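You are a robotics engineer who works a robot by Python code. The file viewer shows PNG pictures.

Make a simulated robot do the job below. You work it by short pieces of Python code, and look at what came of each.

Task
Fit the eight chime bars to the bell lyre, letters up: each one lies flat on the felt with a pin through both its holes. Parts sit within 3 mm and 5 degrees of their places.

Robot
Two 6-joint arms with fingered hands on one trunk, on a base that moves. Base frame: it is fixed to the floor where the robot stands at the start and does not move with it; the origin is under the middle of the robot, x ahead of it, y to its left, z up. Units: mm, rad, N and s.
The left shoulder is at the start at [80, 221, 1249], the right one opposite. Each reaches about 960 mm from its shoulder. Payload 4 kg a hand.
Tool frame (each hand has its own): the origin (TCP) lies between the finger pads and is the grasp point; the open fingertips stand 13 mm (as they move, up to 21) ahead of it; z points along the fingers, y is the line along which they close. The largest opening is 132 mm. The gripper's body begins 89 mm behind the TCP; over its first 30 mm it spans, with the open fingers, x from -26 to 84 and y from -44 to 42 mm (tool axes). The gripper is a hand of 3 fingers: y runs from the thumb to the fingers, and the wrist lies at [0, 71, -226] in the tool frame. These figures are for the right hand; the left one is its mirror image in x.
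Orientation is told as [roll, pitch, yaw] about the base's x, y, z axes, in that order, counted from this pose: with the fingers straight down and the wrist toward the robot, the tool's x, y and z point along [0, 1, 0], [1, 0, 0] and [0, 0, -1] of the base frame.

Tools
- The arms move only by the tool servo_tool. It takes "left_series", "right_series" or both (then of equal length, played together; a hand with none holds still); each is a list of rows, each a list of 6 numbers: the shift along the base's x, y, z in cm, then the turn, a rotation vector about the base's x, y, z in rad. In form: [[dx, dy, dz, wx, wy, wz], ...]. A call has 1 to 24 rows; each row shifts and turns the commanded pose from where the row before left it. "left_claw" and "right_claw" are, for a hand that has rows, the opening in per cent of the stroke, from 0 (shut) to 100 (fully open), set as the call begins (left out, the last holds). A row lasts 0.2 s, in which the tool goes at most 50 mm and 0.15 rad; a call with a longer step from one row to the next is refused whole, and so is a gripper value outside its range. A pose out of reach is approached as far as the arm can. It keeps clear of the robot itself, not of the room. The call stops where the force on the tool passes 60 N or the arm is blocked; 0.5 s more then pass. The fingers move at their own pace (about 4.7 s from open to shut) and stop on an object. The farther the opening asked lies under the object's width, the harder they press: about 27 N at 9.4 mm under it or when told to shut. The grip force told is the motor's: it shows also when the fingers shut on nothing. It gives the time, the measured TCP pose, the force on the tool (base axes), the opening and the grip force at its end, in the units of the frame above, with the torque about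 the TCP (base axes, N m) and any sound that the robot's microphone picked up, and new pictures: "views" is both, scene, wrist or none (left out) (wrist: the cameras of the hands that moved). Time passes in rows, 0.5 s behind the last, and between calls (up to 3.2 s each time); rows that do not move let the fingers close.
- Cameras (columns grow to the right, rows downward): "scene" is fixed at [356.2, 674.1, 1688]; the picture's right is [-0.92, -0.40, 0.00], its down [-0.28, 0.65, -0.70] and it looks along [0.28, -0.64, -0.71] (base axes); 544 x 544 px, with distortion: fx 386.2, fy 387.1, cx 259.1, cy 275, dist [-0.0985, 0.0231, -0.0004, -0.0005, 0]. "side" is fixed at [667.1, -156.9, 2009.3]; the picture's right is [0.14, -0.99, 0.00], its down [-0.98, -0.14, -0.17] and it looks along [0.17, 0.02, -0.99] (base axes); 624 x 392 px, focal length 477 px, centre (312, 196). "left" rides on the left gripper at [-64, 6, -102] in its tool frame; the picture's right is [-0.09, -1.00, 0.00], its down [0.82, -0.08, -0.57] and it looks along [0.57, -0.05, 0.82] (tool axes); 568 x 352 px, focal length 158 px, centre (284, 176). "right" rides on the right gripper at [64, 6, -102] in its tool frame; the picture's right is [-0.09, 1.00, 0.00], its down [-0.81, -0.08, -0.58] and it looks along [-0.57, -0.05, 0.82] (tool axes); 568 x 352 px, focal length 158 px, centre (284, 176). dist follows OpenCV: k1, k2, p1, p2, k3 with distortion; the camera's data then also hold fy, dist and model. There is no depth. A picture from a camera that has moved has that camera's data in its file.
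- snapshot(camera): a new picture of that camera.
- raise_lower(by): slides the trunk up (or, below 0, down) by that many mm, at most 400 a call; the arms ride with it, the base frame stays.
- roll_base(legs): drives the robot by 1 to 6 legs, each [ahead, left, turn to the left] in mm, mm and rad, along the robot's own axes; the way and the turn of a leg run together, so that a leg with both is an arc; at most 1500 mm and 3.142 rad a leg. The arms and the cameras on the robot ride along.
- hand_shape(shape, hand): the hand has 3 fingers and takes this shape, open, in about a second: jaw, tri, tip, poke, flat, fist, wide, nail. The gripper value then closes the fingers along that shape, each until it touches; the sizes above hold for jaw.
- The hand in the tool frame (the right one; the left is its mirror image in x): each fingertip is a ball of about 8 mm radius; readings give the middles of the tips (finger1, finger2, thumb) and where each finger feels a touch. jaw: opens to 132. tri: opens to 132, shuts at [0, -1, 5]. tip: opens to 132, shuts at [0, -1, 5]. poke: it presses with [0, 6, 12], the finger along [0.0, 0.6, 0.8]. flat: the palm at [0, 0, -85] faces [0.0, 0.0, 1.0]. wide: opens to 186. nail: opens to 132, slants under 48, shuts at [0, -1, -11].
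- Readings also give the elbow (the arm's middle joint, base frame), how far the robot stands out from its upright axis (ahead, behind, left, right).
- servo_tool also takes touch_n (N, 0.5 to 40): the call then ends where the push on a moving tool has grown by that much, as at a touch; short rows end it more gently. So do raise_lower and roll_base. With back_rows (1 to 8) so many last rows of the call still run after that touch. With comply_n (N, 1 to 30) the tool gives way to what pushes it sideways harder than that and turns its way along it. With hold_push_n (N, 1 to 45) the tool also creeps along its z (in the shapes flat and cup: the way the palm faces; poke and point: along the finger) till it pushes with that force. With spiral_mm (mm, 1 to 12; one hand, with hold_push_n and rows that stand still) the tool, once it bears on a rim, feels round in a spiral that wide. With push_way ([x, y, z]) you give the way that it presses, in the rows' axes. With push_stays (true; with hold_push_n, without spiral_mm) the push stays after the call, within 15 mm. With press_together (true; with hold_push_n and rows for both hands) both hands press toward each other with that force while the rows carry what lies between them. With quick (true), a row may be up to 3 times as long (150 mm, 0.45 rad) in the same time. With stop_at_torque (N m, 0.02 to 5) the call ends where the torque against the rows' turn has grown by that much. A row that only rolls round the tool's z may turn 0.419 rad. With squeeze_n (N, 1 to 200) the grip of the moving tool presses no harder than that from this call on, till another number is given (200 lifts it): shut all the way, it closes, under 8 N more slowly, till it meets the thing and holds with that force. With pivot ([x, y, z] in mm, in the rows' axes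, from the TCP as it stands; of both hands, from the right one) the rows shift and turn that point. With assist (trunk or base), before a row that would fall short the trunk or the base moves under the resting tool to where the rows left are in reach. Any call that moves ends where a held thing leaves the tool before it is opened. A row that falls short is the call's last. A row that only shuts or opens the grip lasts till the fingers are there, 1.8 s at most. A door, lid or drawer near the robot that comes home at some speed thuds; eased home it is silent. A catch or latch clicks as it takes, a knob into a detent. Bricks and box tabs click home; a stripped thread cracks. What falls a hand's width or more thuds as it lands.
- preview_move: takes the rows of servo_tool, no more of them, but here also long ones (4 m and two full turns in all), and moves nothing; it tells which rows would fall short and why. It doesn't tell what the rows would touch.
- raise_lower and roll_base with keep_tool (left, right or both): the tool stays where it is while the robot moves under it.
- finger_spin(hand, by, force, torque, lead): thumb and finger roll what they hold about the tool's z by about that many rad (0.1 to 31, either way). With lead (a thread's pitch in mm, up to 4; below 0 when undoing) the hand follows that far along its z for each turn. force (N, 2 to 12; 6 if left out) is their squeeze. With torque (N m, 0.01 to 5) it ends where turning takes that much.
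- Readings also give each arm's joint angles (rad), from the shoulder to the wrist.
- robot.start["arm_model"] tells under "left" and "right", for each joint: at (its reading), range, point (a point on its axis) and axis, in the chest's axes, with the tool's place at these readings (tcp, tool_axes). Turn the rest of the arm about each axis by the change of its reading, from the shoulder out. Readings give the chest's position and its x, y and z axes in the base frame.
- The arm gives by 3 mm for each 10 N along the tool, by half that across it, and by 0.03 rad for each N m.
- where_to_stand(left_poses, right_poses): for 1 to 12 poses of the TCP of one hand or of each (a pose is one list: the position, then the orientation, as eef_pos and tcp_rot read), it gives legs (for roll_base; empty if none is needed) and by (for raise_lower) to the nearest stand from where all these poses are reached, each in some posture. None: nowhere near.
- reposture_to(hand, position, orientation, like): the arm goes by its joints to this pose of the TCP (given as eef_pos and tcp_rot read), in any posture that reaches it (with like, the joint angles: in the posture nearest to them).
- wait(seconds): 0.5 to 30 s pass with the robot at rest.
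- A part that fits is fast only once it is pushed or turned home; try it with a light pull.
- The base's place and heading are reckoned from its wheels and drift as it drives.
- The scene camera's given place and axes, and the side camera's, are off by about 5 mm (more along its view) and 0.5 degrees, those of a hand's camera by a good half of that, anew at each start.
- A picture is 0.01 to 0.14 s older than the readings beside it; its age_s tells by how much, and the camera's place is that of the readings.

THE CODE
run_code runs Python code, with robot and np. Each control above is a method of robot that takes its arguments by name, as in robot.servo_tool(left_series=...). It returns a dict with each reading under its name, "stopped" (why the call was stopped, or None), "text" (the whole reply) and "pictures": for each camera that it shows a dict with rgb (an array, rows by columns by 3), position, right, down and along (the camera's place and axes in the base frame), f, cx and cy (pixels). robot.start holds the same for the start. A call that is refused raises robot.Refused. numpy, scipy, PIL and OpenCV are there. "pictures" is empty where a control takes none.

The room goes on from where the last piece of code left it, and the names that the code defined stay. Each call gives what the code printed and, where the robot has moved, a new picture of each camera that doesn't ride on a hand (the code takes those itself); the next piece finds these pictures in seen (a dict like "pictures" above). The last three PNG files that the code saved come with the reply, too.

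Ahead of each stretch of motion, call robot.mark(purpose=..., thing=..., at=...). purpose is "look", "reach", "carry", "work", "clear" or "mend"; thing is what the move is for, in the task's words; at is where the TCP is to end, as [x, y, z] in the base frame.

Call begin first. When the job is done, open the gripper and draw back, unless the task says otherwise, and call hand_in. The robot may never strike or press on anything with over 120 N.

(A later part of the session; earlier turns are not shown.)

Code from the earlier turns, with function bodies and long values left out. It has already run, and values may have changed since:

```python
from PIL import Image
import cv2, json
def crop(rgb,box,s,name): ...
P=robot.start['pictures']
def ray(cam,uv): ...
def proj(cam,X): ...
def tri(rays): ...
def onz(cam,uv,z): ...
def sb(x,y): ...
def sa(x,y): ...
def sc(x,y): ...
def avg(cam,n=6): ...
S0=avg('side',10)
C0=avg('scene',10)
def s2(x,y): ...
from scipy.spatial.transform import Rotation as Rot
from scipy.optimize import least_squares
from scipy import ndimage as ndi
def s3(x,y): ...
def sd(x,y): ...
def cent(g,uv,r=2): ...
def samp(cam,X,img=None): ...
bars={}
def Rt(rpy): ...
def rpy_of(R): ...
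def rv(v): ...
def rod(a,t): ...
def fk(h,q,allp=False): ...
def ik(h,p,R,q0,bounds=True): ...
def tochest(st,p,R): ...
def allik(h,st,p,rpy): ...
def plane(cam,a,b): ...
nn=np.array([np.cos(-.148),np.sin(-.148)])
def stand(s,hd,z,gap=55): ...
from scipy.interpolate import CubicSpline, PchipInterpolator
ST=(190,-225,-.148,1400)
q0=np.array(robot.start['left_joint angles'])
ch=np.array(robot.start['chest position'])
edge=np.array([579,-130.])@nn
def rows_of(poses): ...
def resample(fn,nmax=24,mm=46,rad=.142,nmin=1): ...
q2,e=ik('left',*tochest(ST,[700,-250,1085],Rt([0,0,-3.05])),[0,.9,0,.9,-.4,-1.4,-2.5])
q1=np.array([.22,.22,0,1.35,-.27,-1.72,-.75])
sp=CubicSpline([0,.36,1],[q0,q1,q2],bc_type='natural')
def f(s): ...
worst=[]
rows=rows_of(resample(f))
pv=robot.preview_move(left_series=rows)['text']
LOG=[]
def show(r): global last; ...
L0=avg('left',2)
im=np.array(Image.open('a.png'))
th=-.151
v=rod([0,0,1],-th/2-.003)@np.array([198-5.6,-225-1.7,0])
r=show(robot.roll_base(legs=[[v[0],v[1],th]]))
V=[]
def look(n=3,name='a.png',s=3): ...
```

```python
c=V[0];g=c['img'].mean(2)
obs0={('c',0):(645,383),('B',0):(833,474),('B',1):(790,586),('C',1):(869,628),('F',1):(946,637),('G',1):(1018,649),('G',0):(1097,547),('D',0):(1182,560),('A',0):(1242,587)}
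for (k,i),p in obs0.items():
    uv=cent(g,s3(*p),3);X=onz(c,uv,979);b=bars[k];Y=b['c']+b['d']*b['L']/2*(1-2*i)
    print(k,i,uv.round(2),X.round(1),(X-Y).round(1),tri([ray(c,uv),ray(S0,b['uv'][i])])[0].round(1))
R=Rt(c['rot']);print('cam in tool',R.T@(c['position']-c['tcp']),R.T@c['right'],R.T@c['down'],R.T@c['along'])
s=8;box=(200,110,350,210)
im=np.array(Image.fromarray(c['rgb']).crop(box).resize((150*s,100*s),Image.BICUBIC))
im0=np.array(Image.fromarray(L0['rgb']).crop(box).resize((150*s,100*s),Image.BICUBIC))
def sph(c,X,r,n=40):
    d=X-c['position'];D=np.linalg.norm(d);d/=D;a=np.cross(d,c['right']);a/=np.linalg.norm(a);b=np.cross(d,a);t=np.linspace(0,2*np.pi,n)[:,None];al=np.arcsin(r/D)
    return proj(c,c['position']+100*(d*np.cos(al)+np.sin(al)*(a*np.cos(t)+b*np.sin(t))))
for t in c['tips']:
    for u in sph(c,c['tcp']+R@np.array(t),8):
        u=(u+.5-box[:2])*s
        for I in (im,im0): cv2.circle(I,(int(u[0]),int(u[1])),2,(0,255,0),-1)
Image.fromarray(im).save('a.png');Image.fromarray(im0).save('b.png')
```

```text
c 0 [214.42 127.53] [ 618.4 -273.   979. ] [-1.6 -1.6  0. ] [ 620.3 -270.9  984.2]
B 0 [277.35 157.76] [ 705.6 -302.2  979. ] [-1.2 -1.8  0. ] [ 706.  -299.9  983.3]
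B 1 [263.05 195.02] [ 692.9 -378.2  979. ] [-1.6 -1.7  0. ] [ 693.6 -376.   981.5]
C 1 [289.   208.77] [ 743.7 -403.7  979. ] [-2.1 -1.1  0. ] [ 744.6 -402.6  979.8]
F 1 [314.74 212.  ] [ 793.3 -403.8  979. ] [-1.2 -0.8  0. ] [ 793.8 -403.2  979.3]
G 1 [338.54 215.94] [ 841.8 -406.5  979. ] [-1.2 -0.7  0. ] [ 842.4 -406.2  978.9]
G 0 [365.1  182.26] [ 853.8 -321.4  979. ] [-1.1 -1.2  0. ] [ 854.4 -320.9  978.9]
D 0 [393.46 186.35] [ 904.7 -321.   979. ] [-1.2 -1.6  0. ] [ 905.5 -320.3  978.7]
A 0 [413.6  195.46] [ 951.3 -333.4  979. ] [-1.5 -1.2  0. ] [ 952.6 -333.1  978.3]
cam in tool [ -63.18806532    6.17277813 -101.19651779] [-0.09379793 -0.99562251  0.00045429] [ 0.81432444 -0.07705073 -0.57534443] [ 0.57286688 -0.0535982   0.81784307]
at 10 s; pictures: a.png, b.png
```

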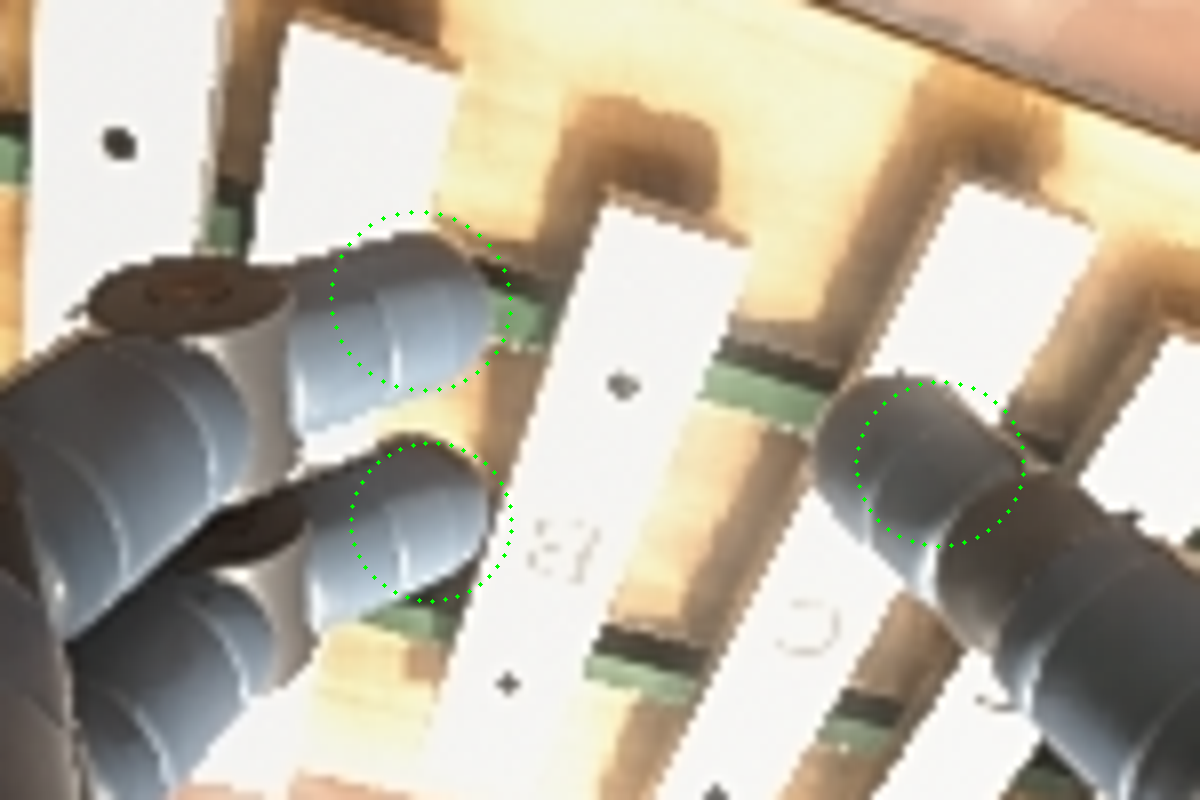

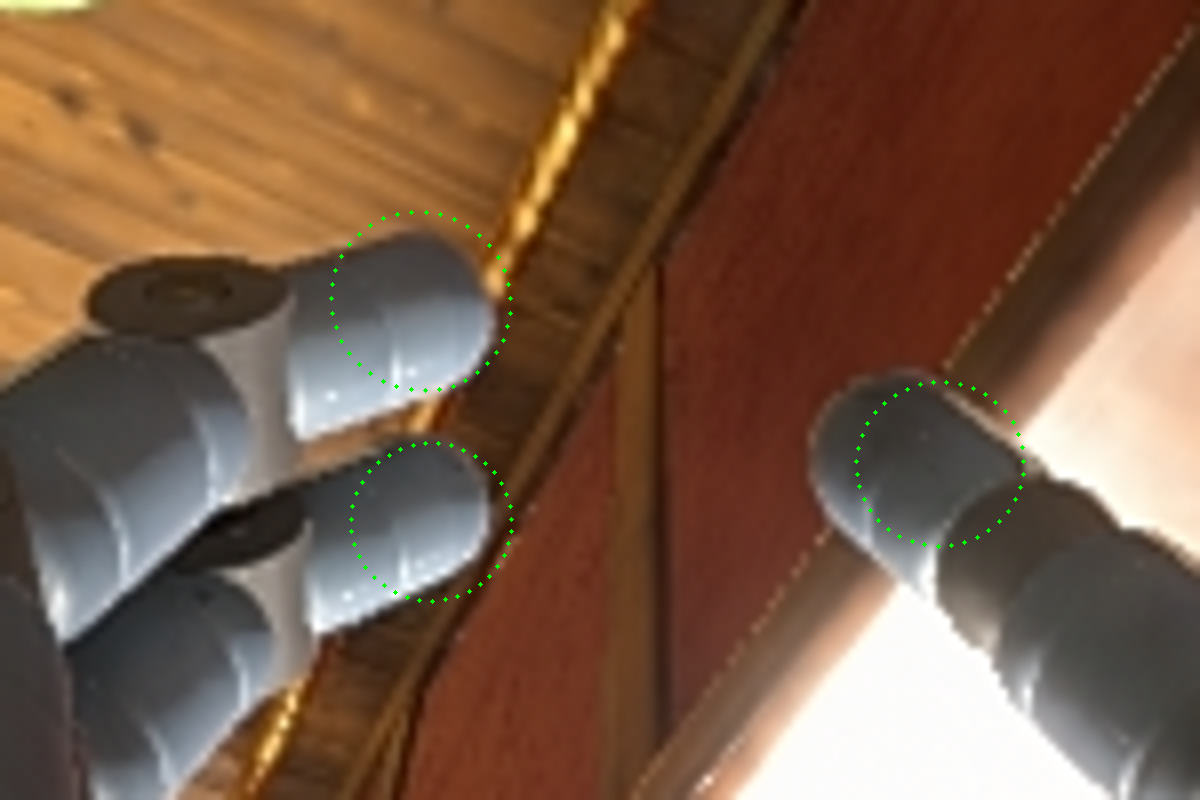

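```python
CT=dict(position=np.array([-63.6,3.1,-101.7]),right=R.T@c['right'],down=R.T@c['down'],along=R.T@c['along'],f=c['f'],cx=c['cx'],cy=c['cy'])
for n,p,x in [('dip',(187,293),-20),('pip',(547*8/3-1600,515*8/3-880),-22),('th ip',(1120*8/3-1600,607*8/3-880),-11)]:
    o,d=ray(CT,(200+p[0]/8-.5,110+p[1]/8-.5));print(n,(o+d*(x-o[0])/d[0]).round(1))
CMD=[np.array(last['left_eef_pos']),Rt(last['left_tcp_rot'])]
def play(poses,hold=0,**kw):
    rows=rows_of([tuple(CMD)]+list(poses))+[[0]*6]*hold
    r=show(robot.servo_tool(left_series=[[float(x) for x in w] for w in rows],**kw))
    if r['stopped'] or 'hold_push_n' in kw or 'comply_n' in kw:
        CMD[:]=[np.array(r['left_eef_pos']),Rt(r['left_tcp_rot'])]
    elif len(poses): CMD[:]=[np.array(poses[-1][0],float),poses[-1][1]]
    return r
def path(pts,R1=None,mm=40,nmin=1,rs=(0,1)):
    # Bezier curve through control points; turn spread between rs
    R0_=CMD[1];R1=R0_ if R1 is None else R1;w=Rot.from_matrix(R1@R0_.T).as_rotvec()
    cp=np.array([CMD[0]]+[np.array(p,float) for p in pts])
    def fn(s):
        q=cp.copy()
        while len(q)>1:q=q[:-1]*(1-s)+q[1:]*s
        return q[0],rv(w*np.clip((s-rs[0])/(rs[1]-rs[0]),0,1))@R0_
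    return resample(fn,mm=mm,nmin=nmin)[1:]
b=bars['B'];p=b['c']+[1.6,-2.2,0]
robot.mark(purpose='reach',thing='chime bar B',at=[float(p[0]),float(p[1]),981])
r=play(path([[p[0],p[1],1050],[p[0],p[1],1012]],Rt([0,0,np.pi+b['yaw']]),mm=30))
c=look();print(CMD[0],rpy_of(CMD[1]))
```

```text
dip [-20.   36.2 -13. ]
pip [-22.   43.5 -44.6]
th ip [-11.  -47.2 -43.4]
stopped None t 11.6 pos [705.0, -342.6, 1011.1] rot [-0.007, -0.005, 2.983] F [-0.6, 1.1, 0.8] M [0.04, -0.01, -0.01] open 34.6 gf 0.0
[ 702.22339996 -340.69156219 1012.        ] [0.         0.         2.98127044]
at 12 s; pictures: scene, side, a.png
```

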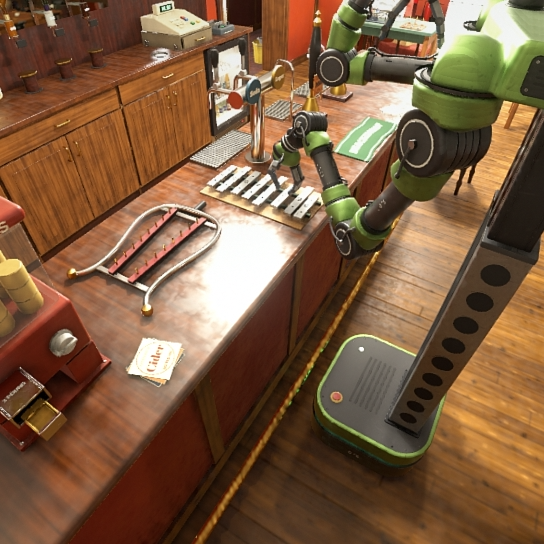

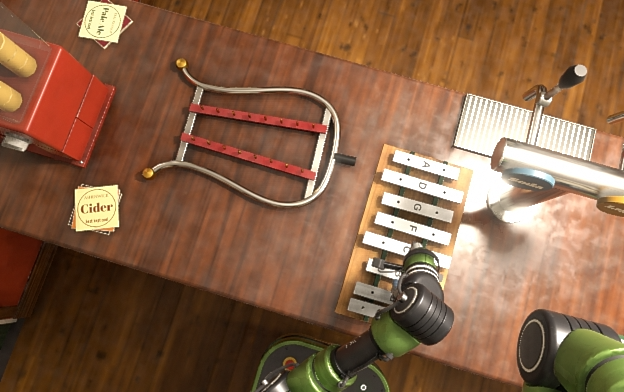

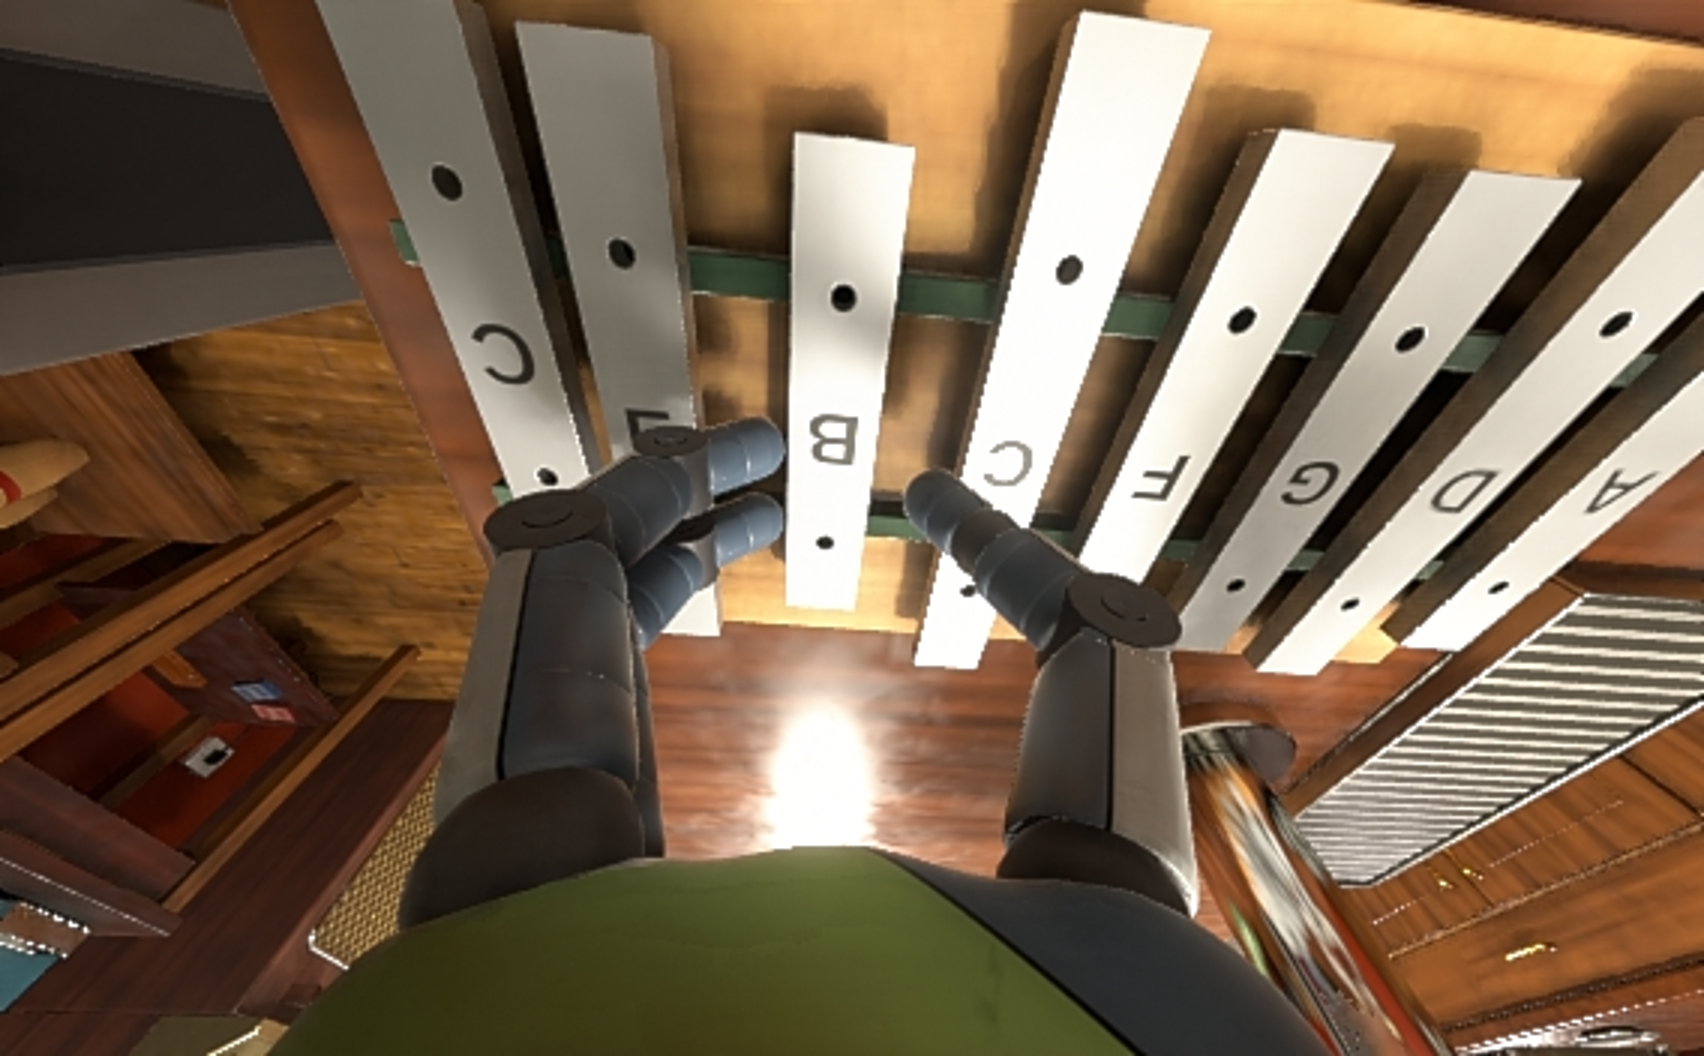

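```python
def blob(c,uv,r=8):
    g=c['img'].mean(2);u,v=uv;t=np.arange(-r,r+.01,.25)
    w=ndi.map_coordinates(g,np.meshgrid(v+t,u+t,indexing='ij'),order=1);n=len(t)//2
    ring=np.r_[w[0],w[-1],w[:,0],w[:,-1]];bg=np.percentile(ring,60)
    cw=w[n-8:n+9,n-8:n+9];i,j=np.unravel_index(cw.argmin(),cw.shape);fg=cw.min()
    lab,_=ndi.label(w<fg+(bg-fg)*.6);m=lab==lab[n-8+i,n-8+j]
    ii,jj=np.nonzero(m);ok=not(m[0].any() or m[-1].any() or m[:,0].any() or m[:,-1].any())
    return np.array([u+t[jj].mean(),v+t[ii].mean()]),m.sum()/16,ok
obs1={('c',0):(447,182),('E',0):(622,253),('B',0):(843,298),('B',1):(825,542),('C',0):(1069,270),('F',0):(1241,320),('G',0):(1410,338),('G',1):(1236,585),('D',0):(1617,324),('D',1):(1350,604),('A',1):(1498,587)}
OB=[{},{}]
for j,ob in enumerate((obs0,obs1)):
    for k,p in ob.items():
        uv,a,ok=blob(V[j],s3(*p),8 if (j and k[1]==0) else 5)
        if ok: OB[j][k]=uv
        else: print('bad',j,k)
keys=[(k,i) for k in bars for i in (0,1)]
def moved(c,x):
    d=dict(c);Q=rv(x[3:]);d['position']=c['position']+x[:3]
    for k in('right','down','along'): d[k]=Q@c[k]
    return d
def ortho(c):
    M=np.array([c['right'],c['down'],c['along']]).T;U,_,W=np.linalg.svd(M);M=U@W
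    d=dict(c);d['right'],d['down'],d['along']=M.T;return d
def fixcam(c):
    d=ortho(c);d['position']=c['position']+Rt(c['rot'])@np.array([0,-3.,0]);return d
for c in V:
    R=Rt(c['rot']);print('cam in tool',R.T@(c['position']-c['tcp']),R.T@c['right'],R.T@c['down'],R.T@c['along'])
Vc=[fixcam(c) for c in V]
X0=np.array([onz(S0,bars[k]['uv'][i],979)[:2] for k,i in keys])
def res(x):
    X=np.c_[x[:32].reshape(16,2),np.full(16,x[32])];out=[]
    cs=moved(S0,x[33:39]);out+=[((proj(cs,X)-np.array([bars[k]['uv'][i] for k,i in keys]))/.2).ravel(),x[33:36]/7,x[36:39]/.009]
    for j in (0,1):
        y=x[39+6*j:45+6*j];cc=moved(Vc[j],y);out+=[y[:3]/1,y[3:]/.005]
        for k,uv in OB[j].items(): out.append((proj(cc,X[keys.index(k)])-uv)/.15)
    return np.concatenate(out)
s=least_squares(res,np.r_[X0.ravel(),979,np.zeros(18)],x_scale='jac');print(s.cost,s.x[32:].round(3))
ZB=s.x[32];HM={k:np.r_[s.x[2*i:2*i+2],ZB] for i,k in enumerate(keys)}
c1=moved(Vc[1],s.x[45:51])
for k in bars:
    A,B=HM[k,0],HM[k,1];d=(A-B);L=np.linalg.norm(d);d/=L;n=np.array([d[1],-d[0],0]);bars[k].update(c=(A+B)/2,d=d,n=n,L=L,yaw=np.arctan2(n[1],n[0]));print(k,bars[k]['c'].round(1),L.round(1),bars[k]['yaw'].round(3))
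for k,a,b in [('B',(795,133),(914,147)),('C',(1081,11),(1211,30)),('F',(1281,128),(1394,144)),('G',(1470,170),(1581,181)),('E',(516,21),(651,36))]:
    A,B=onz(c1,s3(*a),ZB),onz(c1,s3(*b),ZB);print(k,[((X-bars[k]['c'])@np.array([bars[k]['n'],bars[k]['d']]).T).round(1) for X in (A,B)])
for a,b in [((1281,128),(1250,134)),((1470,170),(1428,174)),((1081,11),(1064,22))]:
    A=onz(c1,s3(*a),ZB);print('thick',tri([(A,np.array([0,0,1.])),ray(c1,s3(*b))])[0][2]-ZB)
uv,a,ok=blob(V[1],s3(843,298));X=HM['B',0];J=np.array([proj(c1,X+e)-proj(c1,X) for e in np.eye(3)[:2]]);print('hole d',2*np.sqrt(a/abs(np.linalg.det(J))/np.pi))
def rect(c,ctr,ex,ey,w,h,sc=5):
    a,b=np.meshgrid(np.arange(-w/2,w/2,1/sc),np.arange(-h/2,h/2,1/sc));return samp(c,np.array(ctr)+a[...,None]*ex+b[...,None]*ey)
Image.fromarray(rect(c1,bars['B']['c'],bars['B']['n'],-bars['B']['d'],280,220).astype(np.uint8)).save('a.png')
```

```text
cam in tool [ -63.18806532    6.17277813 -101.19651779] [-0.09379793 -0.99562251  0.00045429] [ 0.81432444 -0.07705073 -0.57534443] [ 0.57286688 -0.0535982   0.81784307]
cam in tool [ -63.23368149    7.27099273 -102.12479714] [-0.0916959  -0.99572878  0.00126328] [ 0.814959   -0.07578108 -0.57450476] [ 0.57212637 -0.05175896  0.81846669]
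7.361750695564567 [982.794   1.658  -2.731  -5.535   0.001  -0.     -0.002  -0.654   0.427   0.837  -0.004  -0.002  -0.001   0.62   -0.371  -0.724  -0.004  -0.005   0.   ]
A [ 945.3 -372.4  982.8] 80.9 -0.16
D [ 897.3 -368.8  982.8] 98.8 -0.162
G [ 848.8 -362.8  982.8] 85.5 -0.14
F [ 802.  -357.5  982.8] 90.7 -0.159
C [ 754.4 -350.1  982.8] 104.9 -0.161
B [ 701.8 -338.5  982.8] 76.2 -0.162
E [ 648.9 -333.9  982.8] 93.4 -0.153
c [ 617.2 -308.6  982.8] 74.1 -0.132
B [array([-13. ,  68.8]), array([12.5, 68.9])]
C [array([-13.1,  94.8]), array([12.8, 94.7])]
F [array([-13. ,  82.1]), array([12.6, 81.8])]
G [array([-13.2,  77.3]), array([12.8, 77.3])]
E [array([-12.8,  84.4]), array([12.6, 84.6])]
thick -9.436745092850288
thick -8.993817255517342
thick -8.461996024950167
hole d 6.19681141291002
at 12 s; pictures: a.png
```

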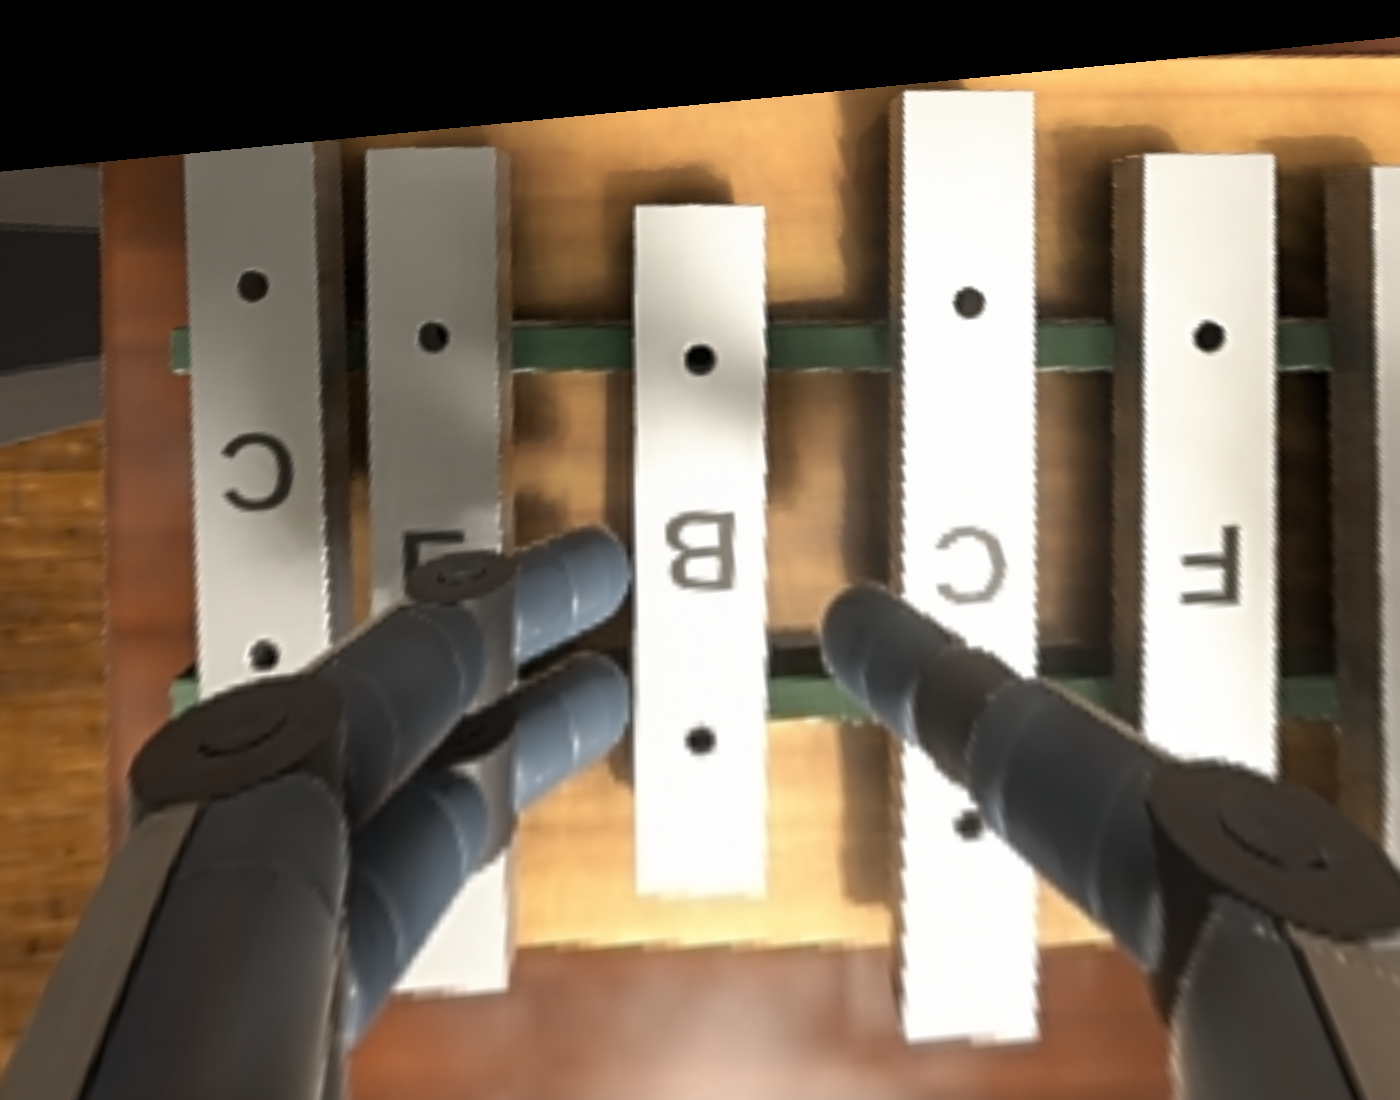

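```python
def tipov(rgb,tips,CT,box,s,name,gam=1):
    I=((rgb/255.)**gam*255).astype(np.uint8)
    im=np.array(Image.fromarray(I).crop(box).resize(((box[2]-box[0])*s,(box[3]-box[1])*s),Image.BICUBIC))
    for t in tips:
        for u in sph(CT,np.array(t,float),8):
            u=(u+.5-box[:2])*s;cv2.circle(im,(int(u[0]),int(u[1])),1,(0,255,0),-1)
    Image.fromarray(im).save(name)
allc=[(P['left'],robot.start['left_eef_pos'],robot.start['left_tcp_rot']),(L0,LOG[1]['left_eef_pos'],LOG[1]['left_tcp_rot'])]+[(c,c['tcp'],c['rot']) for c in V]
M=np.array([[Rt(r_).T@v for v in (c['position']-np.array(t),c['right'],c['down'],c['along'])] for c,t,r_ in allc]);print(M.mean(0),M.std(0))
CN=ortho(dict(position=np.array([-63.6,6.1,-102.]),right=M.mean(0)[1],down=M.mean(0)[2],along=M.mean(0)[3],f=158.3,cx=284.,cy=176.))
CT=moved(CN,np.array([0,-3,0,0,0,0.]))
tipov(P['left']['rgb'],[[-12,74,5],[12,74,5],[0,-75,4]],CT,(150,115,400,205),7,'a.png',.55)
tipov(V[1]['rgb'],[[-12,24.5,5],[12,24.5,5],[0,-25.5,4]],CT,(200,120,350,200),10,'b.png',.7)
print([l['left_fingertips'] for l in LOG])
```

```text
[[ -63.30147423    6.01765347 -101.70738991]
 [  -0.09211139   -0.99574547    0.0003511 ]
 [   0.81468578   -0.07556709   -0.57493051]
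 [   0.57252474   -0.05269744    0.81815822]] [[0.56766309 0.87435818 0.37921106]
 [0.00120643 0.00009947 0.00076103]
 [0.00043902 0.00125137 0.00048173]
 [0.00048467 0.00065759 0.00035779]]
[[[-12.0, 24.6, 5.1], [12.1, 24.0, 4.7], [0.0, -25.6, 4.0]], [[-12.0, 24.6, 5.1], [12.1, 24.0, 4.7], [0.0, -25.6, 4.0]], [[-12.0, 24.6, 5.1], [12.1, 24.0, 4.7], [0.0, -25.6, 4.0]], [[-12.0, 24.6, 5.1], [12.1, 24.0, 4.7], [0.0, -25.6, 4.0]]]
at 12 s; pictures: a.png, b.png
```

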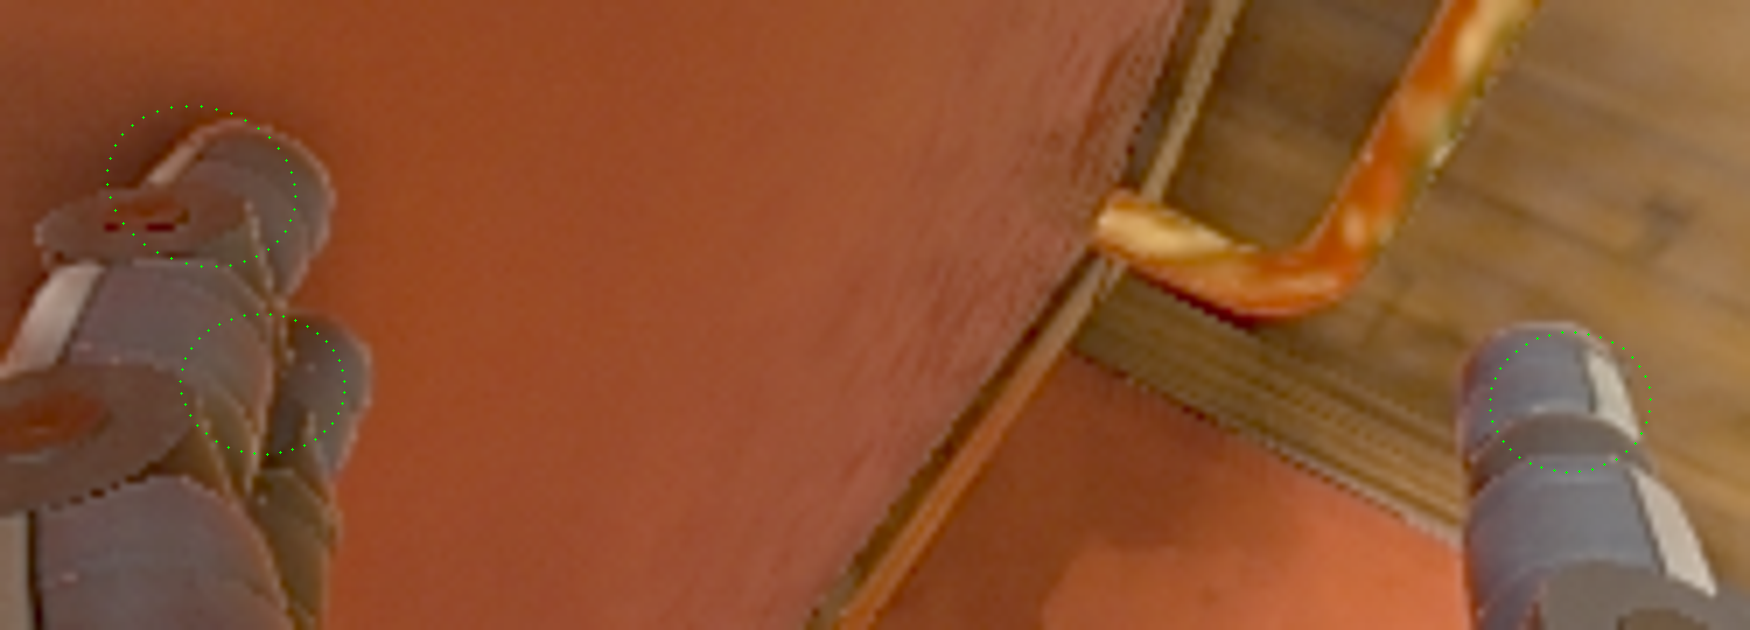

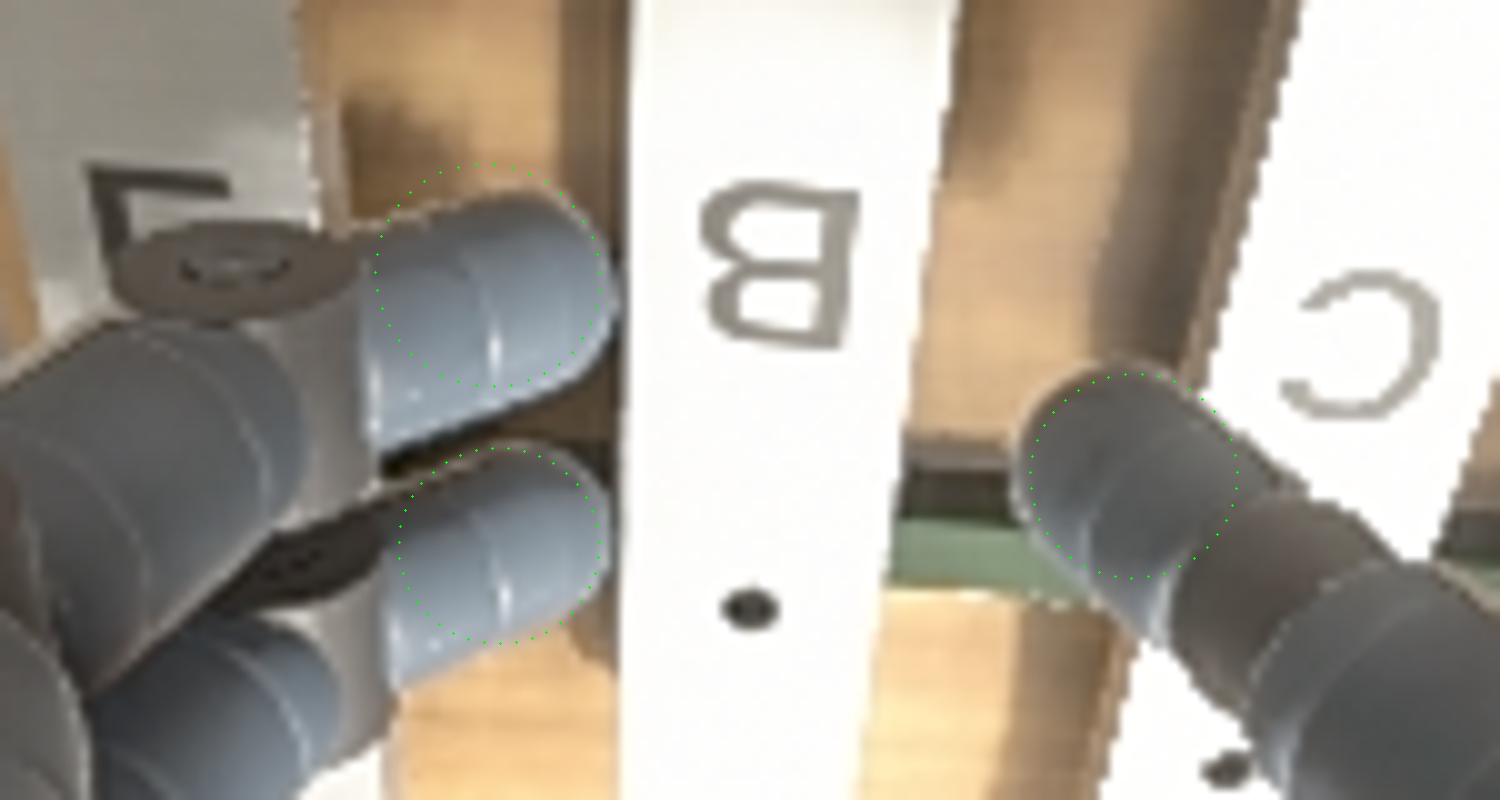

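```python
DC=np.array([-2.6,-3.0,-4.2,0,0,0.]);CT=moved(CN,DC)
def axes(c): return np.array([c['right'],c['down'],c['along']]).T
def camat(p,R,c=None,ct=None):
    ct=ct or CT;d=dict(c or ct);d['position']=p+R@ct['position']
    for k in('right','down','along'): d[k]=R@ct[k]
    return d
def readpose(c):
    # mean of the two noisy readings of the tool's pose
    R1=Rt(c['rot']);R2=axes(ortho(c))@axes(CN).T;p2=c['position']-R2@CN['position']
    return (c['tcp']+p2)/2,Rot.from_matrix([R1,R2]).mean().as_matrix()
def res(x):
    X=np.c_[x[:32].reshape(16,2),np.full(16,x[32])];out=[]
    cs=moved(S0,x[33:39]);out+=[((proj(cs,X)-np.array([bars[k]['uv'][i] for k,i in keys]))/.2).ravel(),x[33:36]/8,x[36:39]/.009]
    for j in (0,1):
        y=x[39+6*j:45+6*j];p,R=RP[j];cc=camat(p+y[:3],rv(y[3:])@R);out+=[y[:3]/1,y[3:]/.005]
        for k,uv in OB[j].items(): out.append((proj(cc,X[keys.index(k)])-uv)/.15)
    return np.concatenate(out)
RP=[readpose(c) for c in V]
s=least_squares(res,np.r_[X0.ravel(),979,np.zeros(18)],x_scale='jac');print(s.cost,s.x[32:].round(3))
ZB=s.x[32];HM={k:np.r_[s.x[2*i:2*i+2],ZB] for i,k in enumerate(keys)}
def upd():
  for k in bars:
    A,B=HM[k,0],HM[k,1];d=(A-B);L=np.linalg.norm(d);d/=L;n=np.array([d[1],-d[0],0]);bars[k].update(c=(A+B)/2,d=d,n=n,L=L,yaw=np.arctan2(n[1],n[0]))
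upd()
y=s.x[45:51];pt,Rtool=RP[1][0]+y[:3],rv(y[3:])@RP[1][1]
print(pt,rpy_of(Rtool),bars['B']['c'],bars['B']['yaw']+np.pi,'bar in tool',Rtool.T@(bars['B']['c']-pt))
print([round(bars[k]['L'],1) for k in 'CDEFGABc'])
```

```text
6.007464112856077 [987.366   1.497  -1.483  -3.663   0.003  -0.001  -0.002  -0.147   0.174   0.514  -0.004  -0.003   0.      0.124  -0.151  -0.457  -0.004  -0.004   0.   ]
[ 704.46168006 -342.80780683 1010.68980675] [-0.00427323 -0.00057786  2.98315692] [ 701.88406802 -335.0361721   987.36642262] 2.9794018579601964 bar in tool [-7.16787629  3.7580096  23.35640278]
[np.float64(104.6), np.float64(98.5), np.float64(93.1), np.float64(90.4), np.float64(85.3), np.float64(80.7), np.float64(76.0), np.float64(73.9)]
at 12 s; pictures: none, as the robot has not moved
```

```python
b=bars['B'];Rg=Rt([0,0,np.pi+b['yaw']]);pg=b['c']-Rg@np.array([0,-.5,1.0])
dp=pg-pt;tgt=CMD[0]+dp;print(dp)
robot.mark(purpose='reach',thing='chime bar B',at=[float(x) for x in pg])
r=play(path([tgt+[0,0,20],tgt+[0,0,14],tgt],rv([0,0,-.003])@CMD[1],mm=7),touch_n=4)
c=look(name='b.png')
if not r['stopped']:
    r=play([],hold=1,left_claw=12);print(r['text'])
    c=look()
```

```text
[ -3.07104999   7.85237504 -22.32338413]
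stopped None t 13.1 pos [700.0, -334.4, 990.9] rot [0.0, -0.002, 2.981] F [0.9, 0.3, 3.3] M [0.07, 0.1, -0.01] open 34.6 gf 0.1
stopped None t 14.6 pos [699.8, -336.1, 988.8] rot [-0.002, -0.002, 2.981] F [0.5, 0.0, 0.1] M [0.01, -0.01, -0.02] open 25.1 gf 27.0
t: 14.6
left_eef_pos: [699.8, -336.1, 988.8]
left_tcp_rot: [-0.002, -0.002, 2.981]
left_force: [0.5, 0.0, 0.1]
left_mean force: [0.41, -0.11, 0.74]
left_moment: [0.01, -0.01, -0.02]
left_opening: 25.1
left_gripper_force: 27.0
left_shape: jaw
left_fingertips: [[-11.9, 18.2, 4.7], [12.1, 19.2, 3.8], [-0.8, -17.9, 2.8]]
left_touch: [[-10.1, 12.4, 4.3], [12.1, 14.4, 3.4], [-0.1, -13.0, 3.1]]
left_joint angles: [-0.602, 0.278, 0.0, 1.906, -0.37, -1.574, -2.665]
left_elbow: [407.3, -116.1, 1049.4]
right_eef_pos: [425.5, -476.2, 1451.8]
right_tcp_rot: [-0.002, 0.002, -0.152]
right_force: [0.0, 0.0, -0.1]
right_mean force: [-0.1, 0.11, 0.07]
right_moment: [0.05, 0.01, -0.02]
right_opening: 131.7
right_gripper_force: 0.2
right_shape: jaw
right_fingertips: [[11.8, 74.0, 5.6], [-11.6, 74.4, 4.4], [-0.1, -75.2, 4.1]]
right_joint angles: [-0.04, 1.353, 0.0, 2.257, -0.028, 1.977, 0.021]
right_elbow: [610.8, -498.3, 1358.2]
left joints allow a turn about the tool's z of: [0.349, -0.873]
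trunk travel left (down, up): [-653.0, 187.0]
robot x, y, heading: [194.5, -228.4, -0.155]
stands out: [581.0, 290.0, 320.0, 296.0]
chest position: [197.7, -229.2, 1400.0]
chest axes: [[0.9884, -0.1516, -0.0027], [0.1516, 0.9884, 0.0006], [0.0026, -0.001, 1.0]]
at 15 s; pictures: scene, side, b.png, a.png
```

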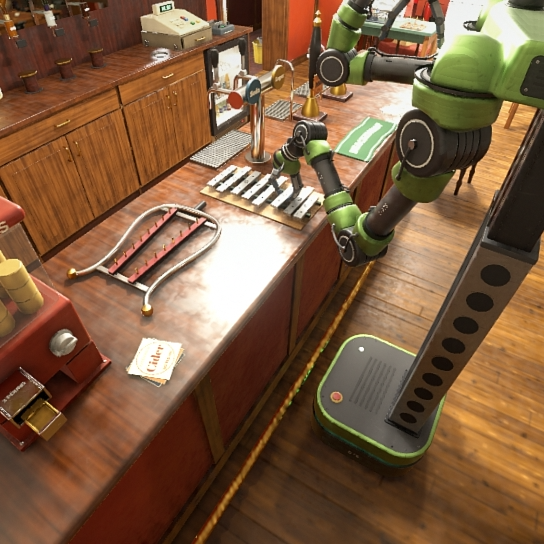

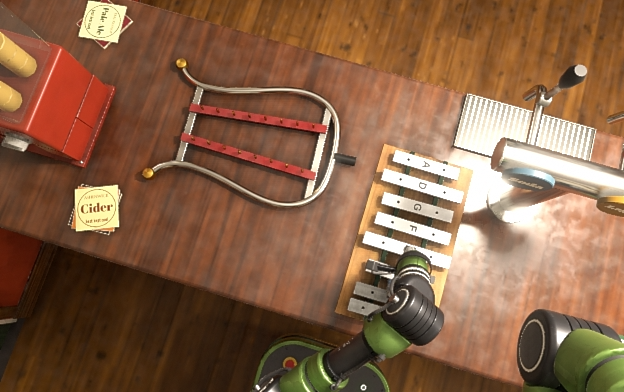

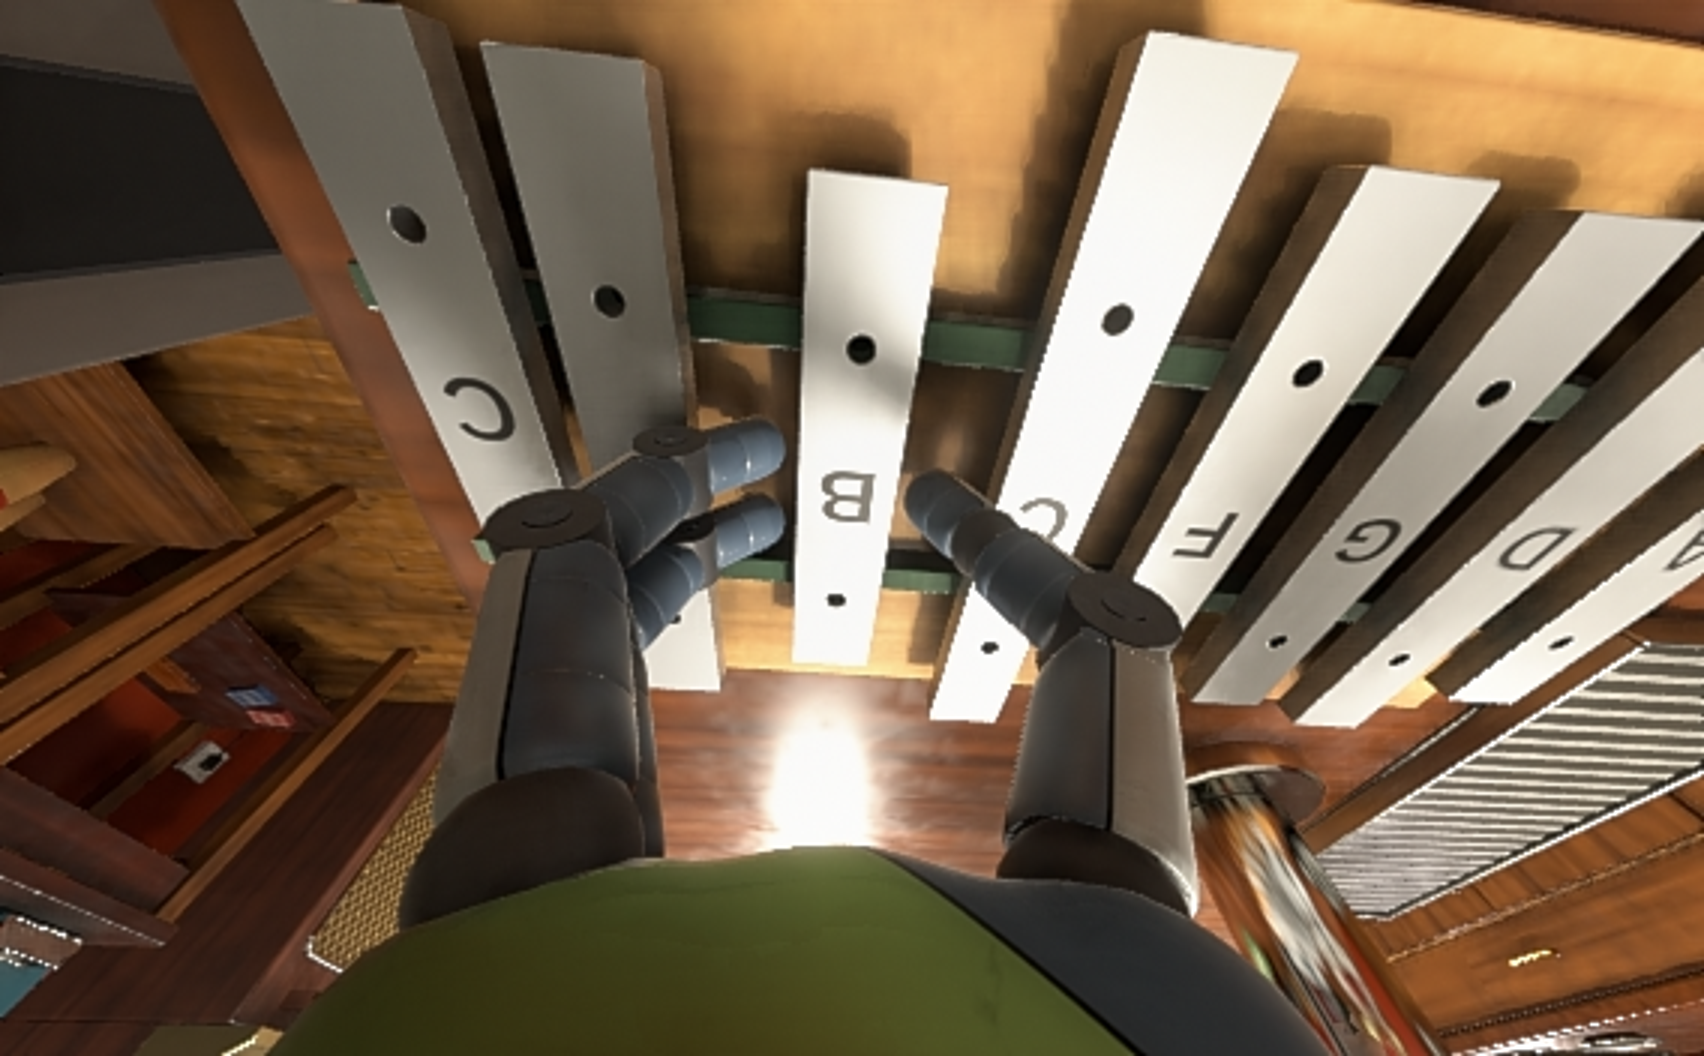

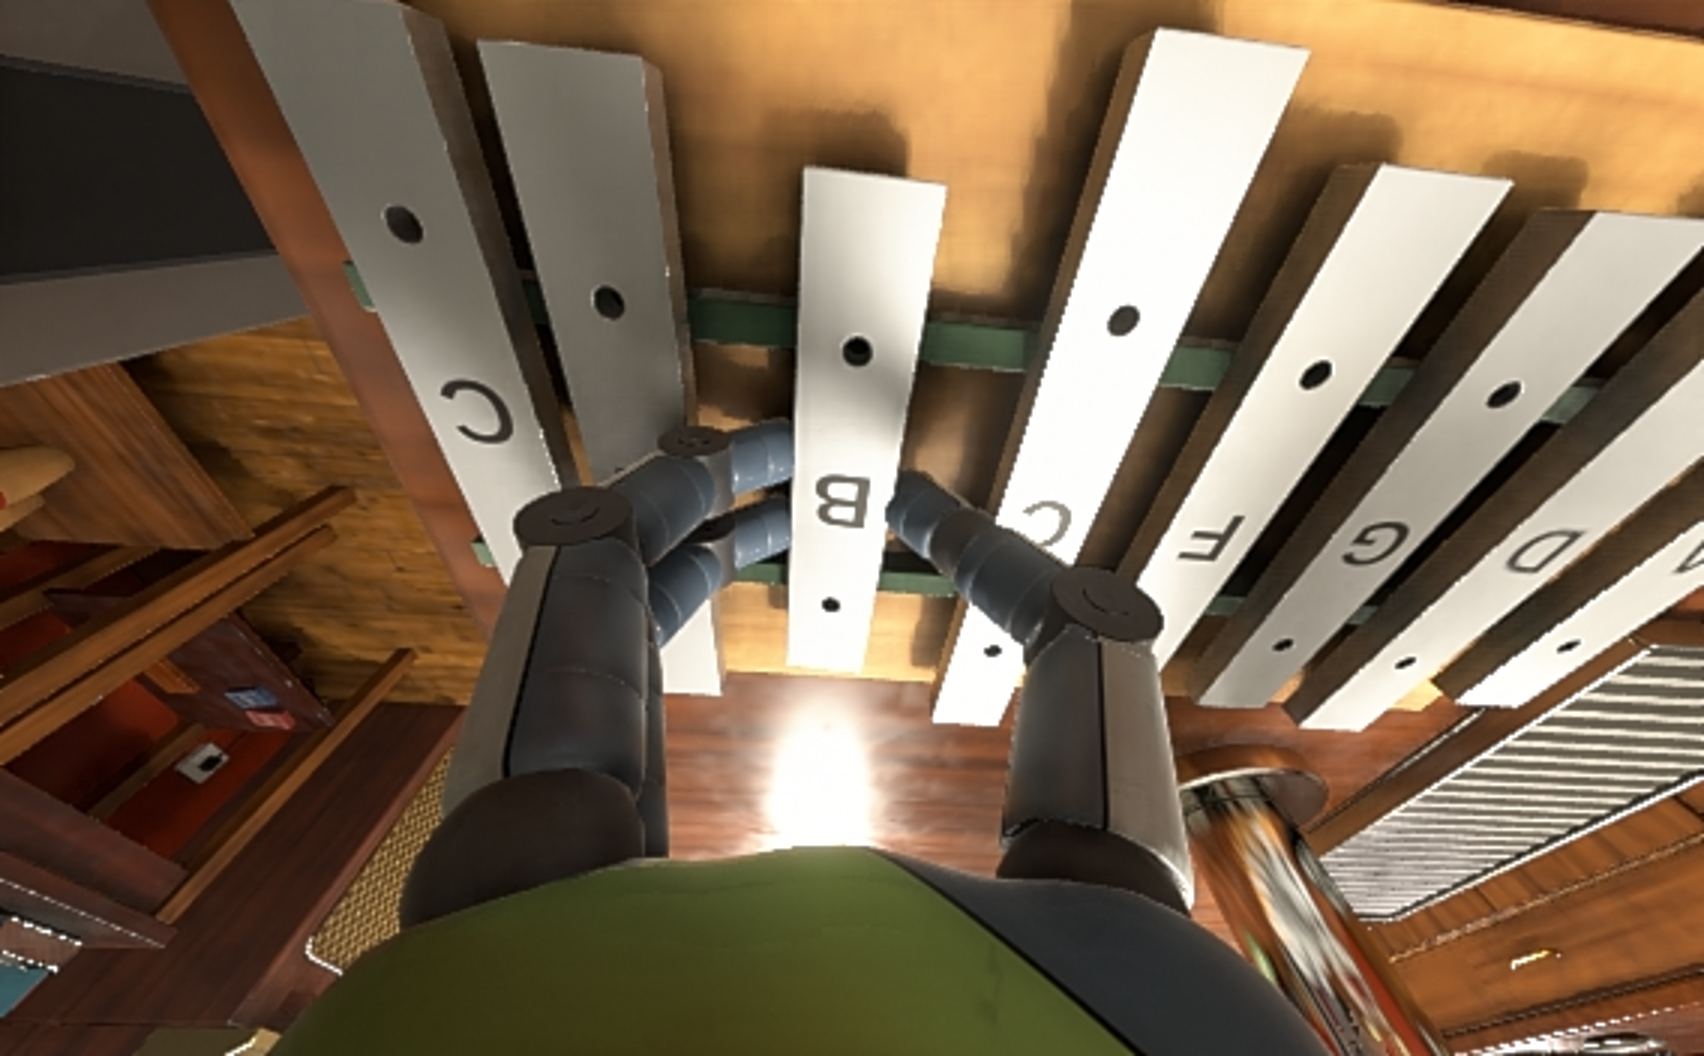

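```python
YAWL=-0.094
robot.mark(purpose='carry',thing='chime bar B',at=[966,111,990])
p0=CMD[0].copy();Rp=Rt([0,0,-np.pi/2+YAWL])
def chain(*segs):
    save=list(CMD);out=[]
    for sg in segs:
        ps=path(**sg);out+=ps;CMD[:]=ps[-1]
    CMD[:]=save;return out
ps=chain(dict(pts=[p0+[0,0,6]]),dict(pts=[p0+[0,0,22]]),dict(pts=[p0+[10,15,80],[900,-80,1075],[962,70,1042]],R1=Rp,mm=42))
print(len(ps),robot.preview_move(left_series=rows_of([tuple(CMD)]+ps))['text'])
r=play(ps);print(r['left_joint angles'],r.get('left_touch'))
c=look()
```

```text
16 every row is in reach
left fingertips at the last pose, as now bent (base frame): [[950.0, 51.0, 1037.0], [974.0, 48.0, 1038.0], [965.0, 86.0, 1040.0]]
stopped None t 18.4 pos [962.8, 66.1, 1040.7] rot [0.002, -0.002, -1.662] F [-0.2, -0.1, -1.0] M [-0.02, 0.02, -0.05] open 24.5 gf 24.7
[0.18, 0.871, 0.0, 1.049, -0.705, -1.759, -1.885] [[-11.0, 13.1, 4.0], [11.9, 12.2, 4.5], [-0.3, -12.7, 2.8]]
at 18 s; pictures: scene, side, a.png
```

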